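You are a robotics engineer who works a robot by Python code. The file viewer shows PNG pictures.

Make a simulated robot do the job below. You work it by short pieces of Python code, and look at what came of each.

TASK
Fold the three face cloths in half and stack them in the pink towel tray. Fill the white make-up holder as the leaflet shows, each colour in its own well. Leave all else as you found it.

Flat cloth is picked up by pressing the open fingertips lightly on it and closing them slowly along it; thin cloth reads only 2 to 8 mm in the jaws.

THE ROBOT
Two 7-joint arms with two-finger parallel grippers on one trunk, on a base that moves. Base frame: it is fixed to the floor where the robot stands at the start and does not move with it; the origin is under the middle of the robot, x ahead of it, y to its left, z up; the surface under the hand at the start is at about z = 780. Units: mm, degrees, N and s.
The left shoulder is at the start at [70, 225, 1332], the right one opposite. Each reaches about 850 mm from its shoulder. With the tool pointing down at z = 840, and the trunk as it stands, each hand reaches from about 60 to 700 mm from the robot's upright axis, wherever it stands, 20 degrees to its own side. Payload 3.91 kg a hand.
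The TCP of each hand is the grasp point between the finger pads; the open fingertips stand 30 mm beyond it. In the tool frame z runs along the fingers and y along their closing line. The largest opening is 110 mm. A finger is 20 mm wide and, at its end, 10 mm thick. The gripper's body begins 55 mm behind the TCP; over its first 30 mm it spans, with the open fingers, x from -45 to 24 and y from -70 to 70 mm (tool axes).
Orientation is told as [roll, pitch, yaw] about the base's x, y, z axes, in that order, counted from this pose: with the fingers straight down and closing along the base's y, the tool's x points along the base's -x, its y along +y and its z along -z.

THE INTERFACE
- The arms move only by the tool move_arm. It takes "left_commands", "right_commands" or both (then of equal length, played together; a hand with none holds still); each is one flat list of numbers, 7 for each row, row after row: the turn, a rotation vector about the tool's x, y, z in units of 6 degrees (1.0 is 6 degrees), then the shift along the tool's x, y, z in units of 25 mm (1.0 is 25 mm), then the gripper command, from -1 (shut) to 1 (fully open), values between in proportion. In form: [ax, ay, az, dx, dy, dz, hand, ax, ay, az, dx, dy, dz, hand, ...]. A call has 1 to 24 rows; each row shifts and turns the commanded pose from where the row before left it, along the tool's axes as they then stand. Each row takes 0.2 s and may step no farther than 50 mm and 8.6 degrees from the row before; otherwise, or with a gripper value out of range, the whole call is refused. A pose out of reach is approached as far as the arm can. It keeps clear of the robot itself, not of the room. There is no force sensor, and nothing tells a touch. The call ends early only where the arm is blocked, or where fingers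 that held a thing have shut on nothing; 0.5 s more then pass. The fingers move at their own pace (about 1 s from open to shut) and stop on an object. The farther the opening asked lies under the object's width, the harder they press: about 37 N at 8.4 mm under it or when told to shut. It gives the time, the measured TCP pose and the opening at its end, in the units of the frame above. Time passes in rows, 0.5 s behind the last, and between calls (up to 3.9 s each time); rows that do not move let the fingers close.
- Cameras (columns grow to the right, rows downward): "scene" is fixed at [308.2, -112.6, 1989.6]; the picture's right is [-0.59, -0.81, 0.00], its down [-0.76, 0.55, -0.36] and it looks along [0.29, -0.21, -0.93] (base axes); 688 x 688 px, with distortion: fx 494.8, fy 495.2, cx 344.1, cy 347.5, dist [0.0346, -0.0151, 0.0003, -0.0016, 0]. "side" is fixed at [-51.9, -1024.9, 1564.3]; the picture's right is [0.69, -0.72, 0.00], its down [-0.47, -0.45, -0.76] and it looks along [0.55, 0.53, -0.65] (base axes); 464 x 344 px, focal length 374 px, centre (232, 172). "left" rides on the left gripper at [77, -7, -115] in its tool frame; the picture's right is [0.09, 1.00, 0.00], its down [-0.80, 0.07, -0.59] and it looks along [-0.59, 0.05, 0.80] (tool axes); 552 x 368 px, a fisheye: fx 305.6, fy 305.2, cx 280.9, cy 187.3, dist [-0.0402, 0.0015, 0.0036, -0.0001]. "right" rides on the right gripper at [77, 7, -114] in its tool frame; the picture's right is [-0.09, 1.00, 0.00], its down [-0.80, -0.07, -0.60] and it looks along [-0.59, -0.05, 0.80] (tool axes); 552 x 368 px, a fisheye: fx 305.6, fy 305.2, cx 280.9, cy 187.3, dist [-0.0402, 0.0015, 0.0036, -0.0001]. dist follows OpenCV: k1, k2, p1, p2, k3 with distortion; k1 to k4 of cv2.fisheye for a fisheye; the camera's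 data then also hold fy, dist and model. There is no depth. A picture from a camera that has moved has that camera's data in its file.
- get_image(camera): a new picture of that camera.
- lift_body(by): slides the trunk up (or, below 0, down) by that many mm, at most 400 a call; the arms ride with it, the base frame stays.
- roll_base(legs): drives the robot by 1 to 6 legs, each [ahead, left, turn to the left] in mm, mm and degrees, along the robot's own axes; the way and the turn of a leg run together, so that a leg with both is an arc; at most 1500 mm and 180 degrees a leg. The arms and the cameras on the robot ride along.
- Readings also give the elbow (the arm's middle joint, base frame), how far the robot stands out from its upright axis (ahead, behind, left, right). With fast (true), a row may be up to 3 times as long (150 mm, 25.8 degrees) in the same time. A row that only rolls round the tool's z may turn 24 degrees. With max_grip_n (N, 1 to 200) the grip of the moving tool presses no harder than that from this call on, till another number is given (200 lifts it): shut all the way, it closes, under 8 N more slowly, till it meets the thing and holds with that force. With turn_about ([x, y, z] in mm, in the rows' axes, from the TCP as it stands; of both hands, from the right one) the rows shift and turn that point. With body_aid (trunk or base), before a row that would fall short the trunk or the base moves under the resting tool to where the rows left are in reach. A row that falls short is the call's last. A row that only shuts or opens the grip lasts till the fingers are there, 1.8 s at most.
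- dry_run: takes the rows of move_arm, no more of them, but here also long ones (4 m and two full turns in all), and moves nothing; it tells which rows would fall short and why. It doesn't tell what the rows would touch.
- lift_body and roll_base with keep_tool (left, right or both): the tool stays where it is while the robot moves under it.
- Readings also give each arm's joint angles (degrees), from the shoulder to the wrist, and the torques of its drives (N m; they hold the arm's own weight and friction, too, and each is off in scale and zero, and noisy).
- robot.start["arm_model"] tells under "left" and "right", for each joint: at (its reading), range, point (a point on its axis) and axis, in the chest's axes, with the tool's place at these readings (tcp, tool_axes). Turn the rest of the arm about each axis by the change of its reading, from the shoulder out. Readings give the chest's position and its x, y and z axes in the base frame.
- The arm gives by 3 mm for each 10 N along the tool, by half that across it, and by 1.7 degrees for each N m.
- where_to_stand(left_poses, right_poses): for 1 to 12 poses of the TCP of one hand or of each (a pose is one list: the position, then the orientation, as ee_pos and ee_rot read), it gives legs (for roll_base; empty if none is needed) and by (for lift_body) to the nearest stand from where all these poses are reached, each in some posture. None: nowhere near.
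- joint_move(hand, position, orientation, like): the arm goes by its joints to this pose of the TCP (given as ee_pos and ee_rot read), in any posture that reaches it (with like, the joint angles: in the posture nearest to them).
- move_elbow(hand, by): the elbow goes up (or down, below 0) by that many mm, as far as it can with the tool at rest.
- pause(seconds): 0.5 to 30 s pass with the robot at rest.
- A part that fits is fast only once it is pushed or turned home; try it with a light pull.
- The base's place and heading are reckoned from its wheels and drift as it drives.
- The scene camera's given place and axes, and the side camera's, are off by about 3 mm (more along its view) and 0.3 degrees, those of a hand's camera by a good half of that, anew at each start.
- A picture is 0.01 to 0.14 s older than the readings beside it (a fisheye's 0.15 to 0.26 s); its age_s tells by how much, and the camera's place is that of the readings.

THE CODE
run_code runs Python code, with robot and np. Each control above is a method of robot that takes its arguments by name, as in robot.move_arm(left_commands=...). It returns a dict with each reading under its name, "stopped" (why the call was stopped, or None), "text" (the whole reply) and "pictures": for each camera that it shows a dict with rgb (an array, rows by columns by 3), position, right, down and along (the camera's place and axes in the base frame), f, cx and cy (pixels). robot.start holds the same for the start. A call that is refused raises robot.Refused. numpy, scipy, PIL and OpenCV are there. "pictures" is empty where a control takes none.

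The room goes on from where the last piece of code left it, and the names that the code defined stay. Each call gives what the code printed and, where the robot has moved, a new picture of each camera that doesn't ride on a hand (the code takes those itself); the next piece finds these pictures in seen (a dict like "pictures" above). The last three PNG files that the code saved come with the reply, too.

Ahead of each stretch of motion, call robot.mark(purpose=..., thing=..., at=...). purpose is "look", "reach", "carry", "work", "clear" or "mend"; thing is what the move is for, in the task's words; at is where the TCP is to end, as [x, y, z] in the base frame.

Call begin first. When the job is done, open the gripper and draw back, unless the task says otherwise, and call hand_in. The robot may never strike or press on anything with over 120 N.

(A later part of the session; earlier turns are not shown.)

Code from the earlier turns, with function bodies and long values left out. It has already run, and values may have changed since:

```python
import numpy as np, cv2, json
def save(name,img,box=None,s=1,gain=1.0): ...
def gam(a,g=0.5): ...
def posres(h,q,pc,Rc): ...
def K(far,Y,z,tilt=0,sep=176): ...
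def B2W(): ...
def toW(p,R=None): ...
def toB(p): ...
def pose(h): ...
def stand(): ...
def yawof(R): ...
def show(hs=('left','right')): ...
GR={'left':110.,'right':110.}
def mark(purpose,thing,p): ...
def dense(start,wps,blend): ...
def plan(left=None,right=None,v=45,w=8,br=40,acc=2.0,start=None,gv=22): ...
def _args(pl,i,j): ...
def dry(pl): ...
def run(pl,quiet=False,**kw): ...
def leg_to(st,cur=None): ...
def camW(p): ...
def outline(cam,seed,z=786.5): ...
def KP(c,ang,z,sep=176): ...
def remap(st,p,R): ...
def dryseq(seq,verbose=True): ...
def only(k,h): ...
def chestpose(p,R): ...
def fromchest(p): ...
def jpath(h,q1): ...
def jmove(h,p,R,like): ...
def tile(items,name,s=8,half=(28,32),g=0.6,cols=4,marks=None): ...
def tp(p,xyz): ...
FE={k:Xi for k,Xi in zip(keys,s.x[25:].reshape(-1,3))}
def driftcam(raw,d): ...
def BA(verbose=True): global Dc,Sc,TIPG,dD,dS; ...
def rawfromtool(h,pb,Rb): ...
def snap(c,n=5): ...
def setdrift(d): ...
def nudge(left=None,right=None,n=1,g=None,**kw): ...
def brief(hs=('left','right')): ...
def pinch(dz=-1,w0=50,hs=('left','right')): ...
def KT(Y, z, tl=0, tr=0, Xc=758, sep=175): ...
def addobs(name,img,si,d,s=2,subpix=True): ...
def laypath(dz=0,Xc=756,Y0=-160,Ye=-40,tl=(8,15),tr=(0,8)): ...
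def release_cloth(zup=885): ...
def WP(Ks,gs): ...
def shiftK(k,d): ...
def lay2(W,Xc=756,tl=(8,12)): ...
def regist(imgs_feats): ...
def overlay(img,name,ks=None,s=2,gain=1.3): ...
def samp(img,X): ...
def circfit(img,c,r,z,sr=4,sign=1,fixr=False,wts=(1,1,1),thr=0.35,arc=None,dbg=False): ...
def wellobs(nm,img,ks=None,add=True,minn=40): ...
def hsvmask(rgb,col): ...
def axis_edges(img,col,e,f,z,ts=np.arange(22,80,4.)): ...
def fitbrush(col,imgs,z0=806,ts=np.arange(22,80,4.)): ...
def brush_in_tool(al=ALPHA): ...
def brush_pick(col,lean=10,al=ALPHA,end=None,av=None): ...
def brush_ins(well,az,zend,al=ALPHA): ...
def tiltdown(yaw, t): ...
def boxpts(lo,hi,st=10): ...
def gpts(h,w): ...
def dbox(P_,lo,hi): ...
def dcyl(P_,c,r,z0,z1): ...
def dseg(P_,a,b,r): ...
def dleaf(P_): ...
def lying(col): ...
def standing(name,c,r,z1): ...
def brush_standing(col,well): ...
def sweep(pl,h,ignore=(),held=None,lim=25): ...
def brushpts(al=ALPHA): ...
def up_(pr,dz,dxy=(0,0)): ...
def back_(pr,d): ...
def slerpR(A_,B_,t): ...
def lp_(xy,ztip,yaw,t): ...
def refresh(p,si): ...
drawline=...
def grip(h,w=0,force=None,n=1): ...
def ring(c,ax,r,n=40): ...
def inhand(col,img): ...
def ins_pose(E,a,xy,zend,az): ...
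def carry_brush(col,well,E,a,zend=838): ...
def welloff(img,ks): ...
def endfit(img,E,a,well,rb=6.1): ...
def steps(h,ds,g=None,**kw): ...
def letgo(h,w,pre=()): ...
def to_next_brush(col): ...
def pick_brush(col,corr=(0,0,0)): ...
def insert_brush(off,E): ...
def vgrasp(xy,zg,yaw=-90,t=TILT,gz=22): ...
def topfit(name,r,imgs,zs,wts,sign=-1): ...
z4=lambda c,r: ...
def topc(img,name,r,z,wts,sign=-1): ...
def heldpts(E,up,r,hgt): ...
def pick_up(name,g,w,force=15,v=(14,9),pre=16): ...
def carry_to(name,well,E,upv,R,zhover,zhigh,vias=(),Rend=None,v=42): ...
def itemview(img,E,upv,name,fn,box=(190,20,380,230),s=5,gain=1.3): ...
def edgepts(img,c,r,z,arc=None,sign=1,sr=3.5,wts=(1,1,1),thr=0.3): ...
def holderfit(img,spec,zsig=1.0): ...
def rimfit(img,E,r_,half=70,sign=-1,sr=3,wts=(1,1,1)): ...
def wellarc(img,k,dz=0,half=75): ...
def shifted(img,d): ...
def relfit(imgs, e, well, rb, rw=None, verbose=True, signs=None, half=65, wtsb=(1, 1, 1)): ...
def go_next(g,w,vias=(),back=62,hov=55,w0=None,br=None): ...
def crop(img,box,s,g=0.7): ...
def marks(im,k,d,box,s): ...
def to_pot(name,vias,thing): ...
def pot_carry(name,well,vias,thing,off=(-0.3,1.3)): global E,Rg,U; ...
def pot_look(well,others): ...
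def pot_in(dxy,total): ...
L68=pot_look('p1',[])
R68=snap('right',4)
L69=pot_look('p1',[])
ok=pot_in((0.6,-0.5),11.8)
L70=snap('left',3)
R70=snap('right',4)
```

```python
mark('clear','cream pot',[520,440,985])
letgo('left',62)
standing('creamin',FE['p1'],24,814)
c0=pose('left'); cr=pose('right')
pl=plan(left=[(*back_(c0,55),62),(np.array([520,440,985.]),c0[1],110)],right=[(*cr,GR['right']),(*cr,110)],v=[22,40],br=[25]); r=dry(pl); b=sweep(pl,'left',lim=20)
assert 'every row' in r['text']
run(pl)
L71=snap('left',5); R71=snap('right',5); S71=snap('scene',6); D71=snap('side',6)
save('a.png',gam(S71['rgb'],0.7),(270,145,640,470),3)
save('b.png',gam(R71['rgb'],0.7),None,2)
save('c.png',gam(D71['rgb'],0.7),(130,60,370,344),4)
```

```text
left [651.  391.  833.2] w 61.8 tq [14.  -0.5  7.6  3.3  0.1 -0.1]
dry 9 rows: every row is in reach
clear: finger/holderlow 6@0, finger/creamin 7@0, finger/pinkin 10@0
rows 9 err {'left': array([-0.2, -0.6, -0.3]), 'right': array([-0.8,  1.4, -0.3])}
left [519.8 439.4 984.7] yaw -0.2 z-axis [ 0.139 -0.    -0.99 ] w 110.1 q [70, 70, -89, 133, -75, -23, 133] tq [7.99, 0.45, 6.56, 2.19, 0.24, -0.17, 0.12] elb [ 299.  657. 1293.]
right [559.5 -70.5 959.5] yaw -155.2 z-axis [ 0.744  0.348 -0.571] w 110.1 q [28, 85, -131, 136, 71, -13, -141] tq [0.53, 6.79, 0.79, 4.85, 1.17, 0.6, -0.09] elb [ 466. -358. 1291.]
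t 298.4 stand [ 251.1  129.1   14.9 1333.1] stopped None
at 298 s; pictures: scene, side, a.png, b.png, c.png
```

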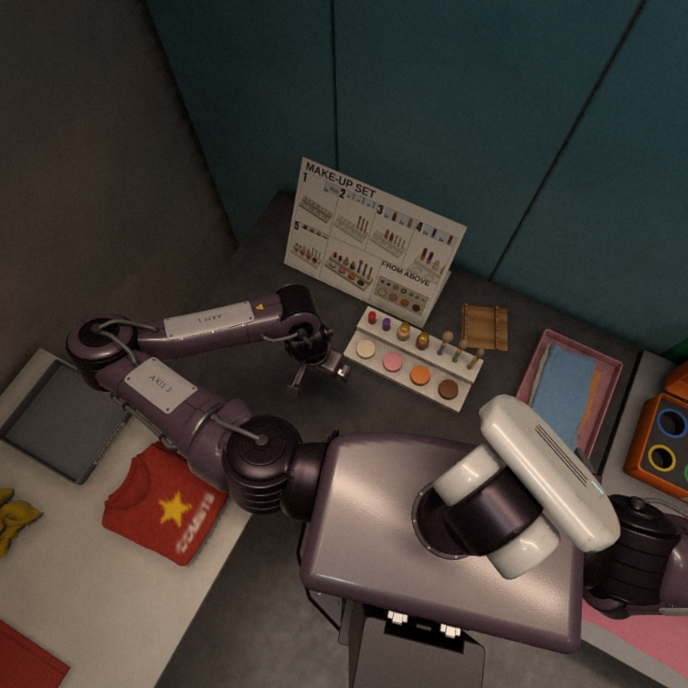

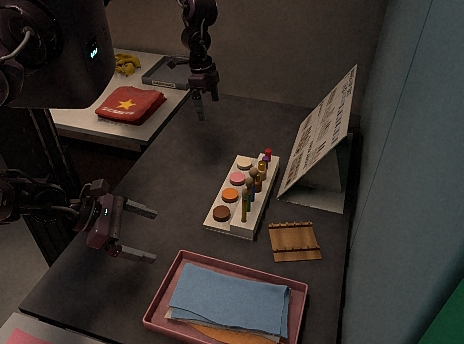

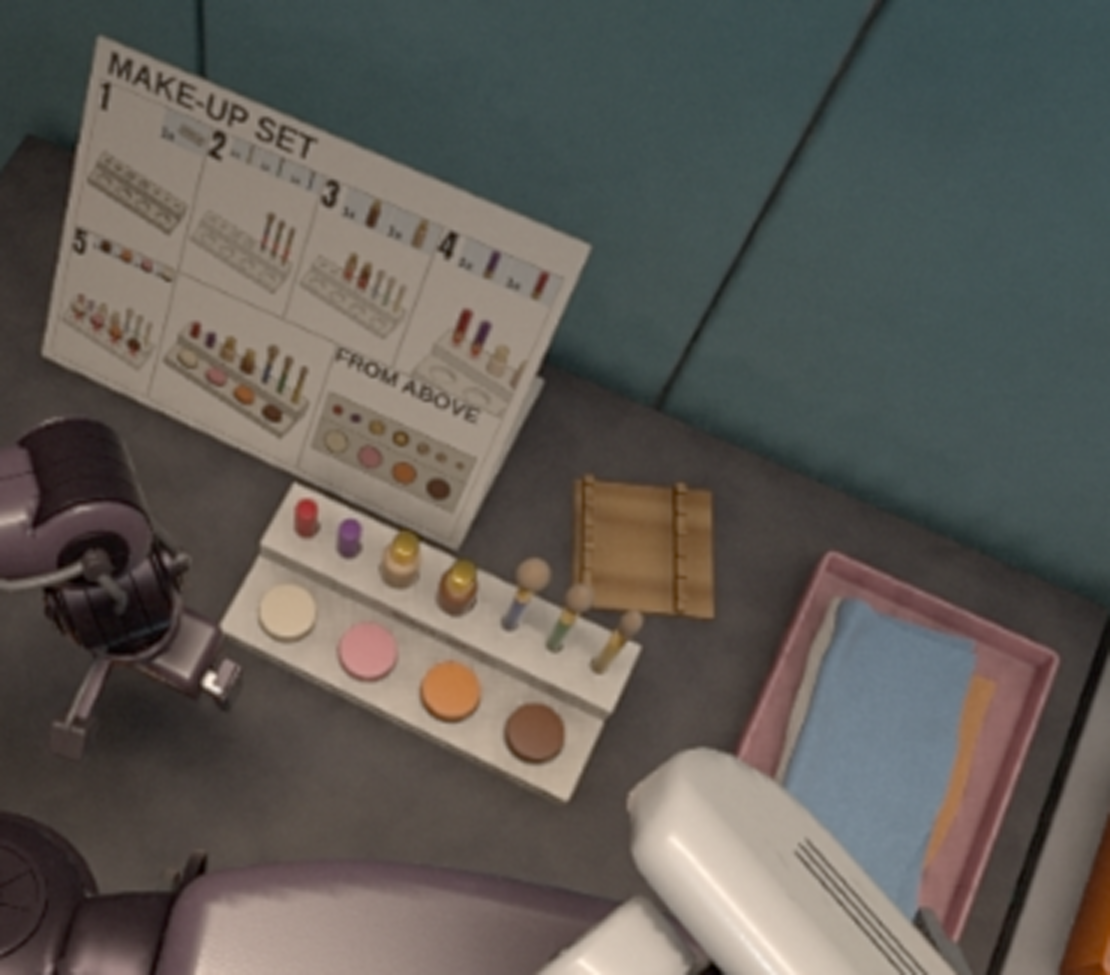

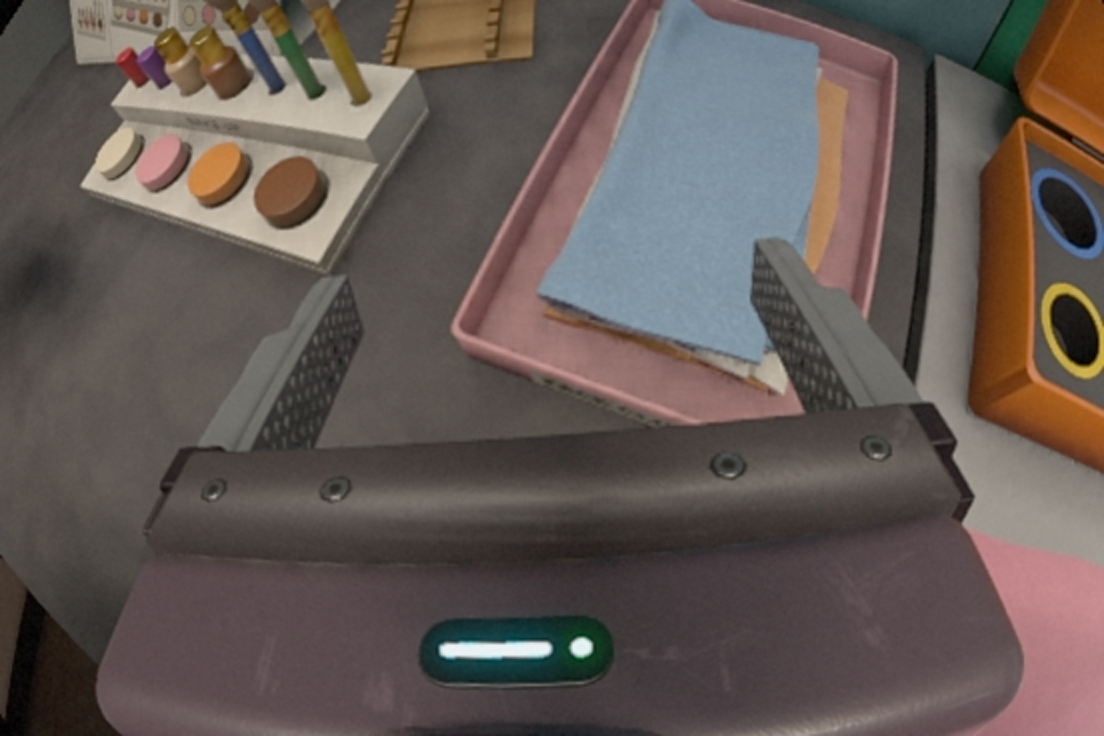

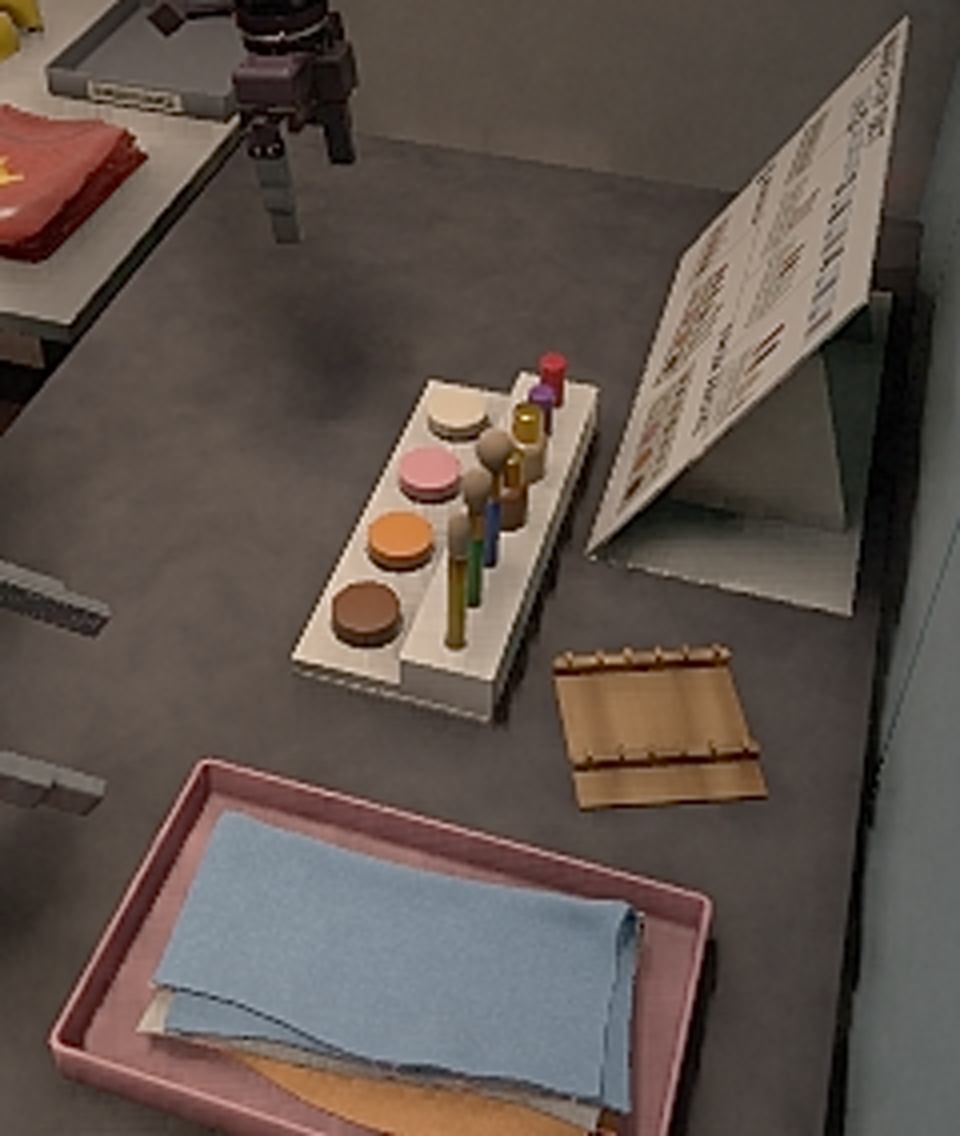

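```python
tops={'p1':(813.8,23.6),'p2':(813.8,23.6),'p3':(813.8,23.6),'p4':(813.8,23.6),'h1':(862.1,9.5),'h2':(862.1,9.5),'h3':(880.7,10),'h4':(880.7,10)}
P_=np.vstack([ring(np.r_[FE[k][:2],z],[0,0,1],r_,24) for k,(z,r_) in tops.items()])
drawline(R71,P_,'a.png',6,(30,0,220,140),gain=1.3)
drawline(D71,P_,'b.png',10,(195,135,290,245),gain=1.6)
save('c.png',gam(L71['rgb'],0.8),None,2)
```

```text
at 298 s; pictures: a.png, b.png, c.png
```

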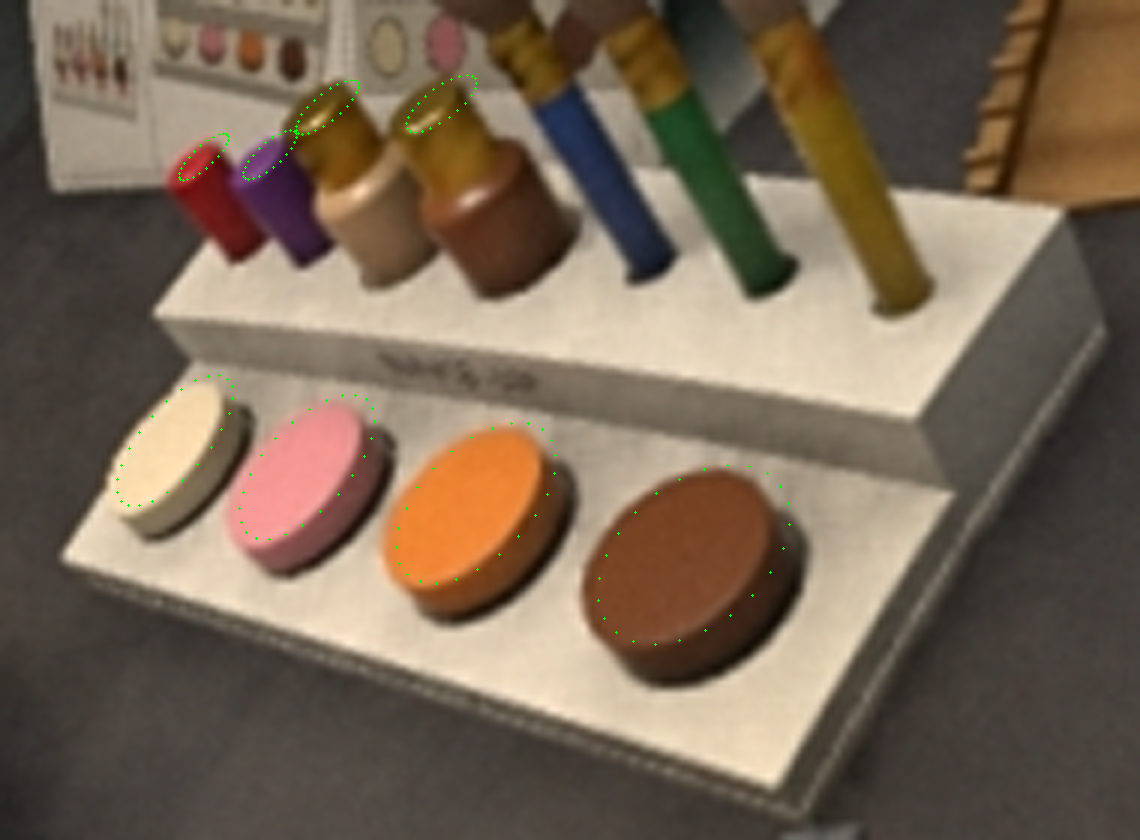

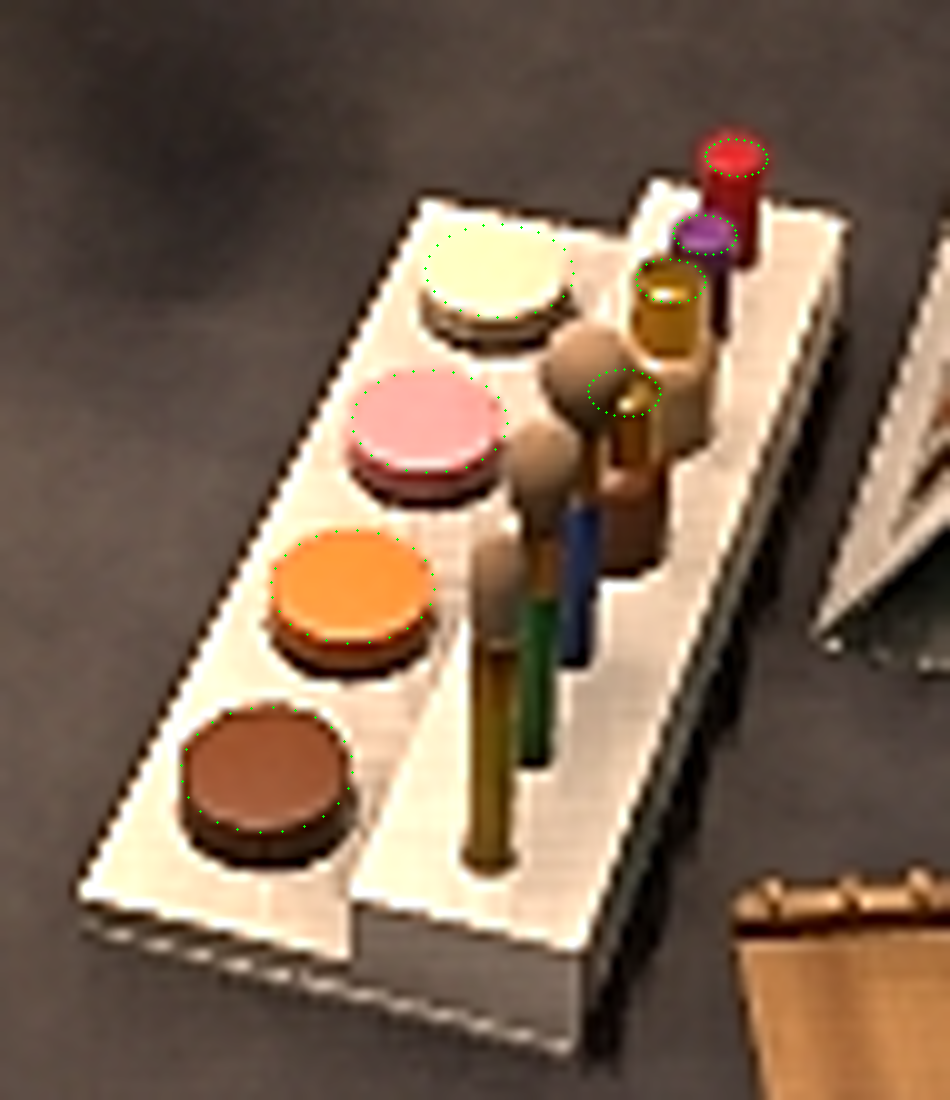

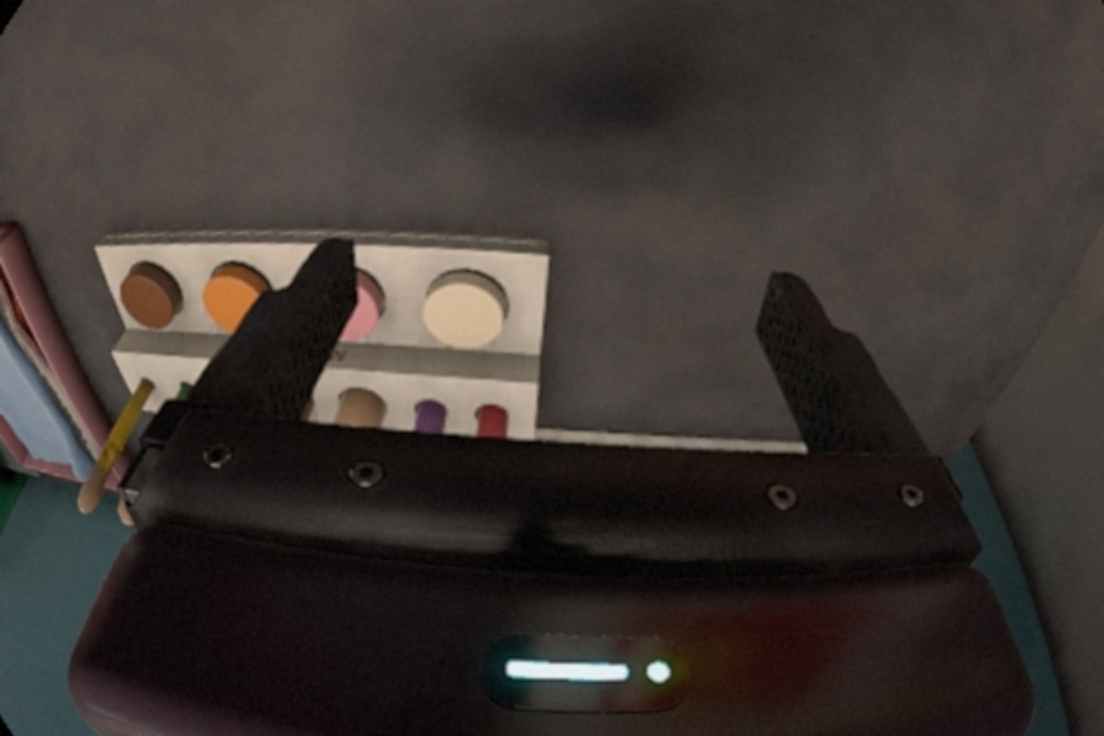

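Request:
hand_in()

```text
Handed in.
```

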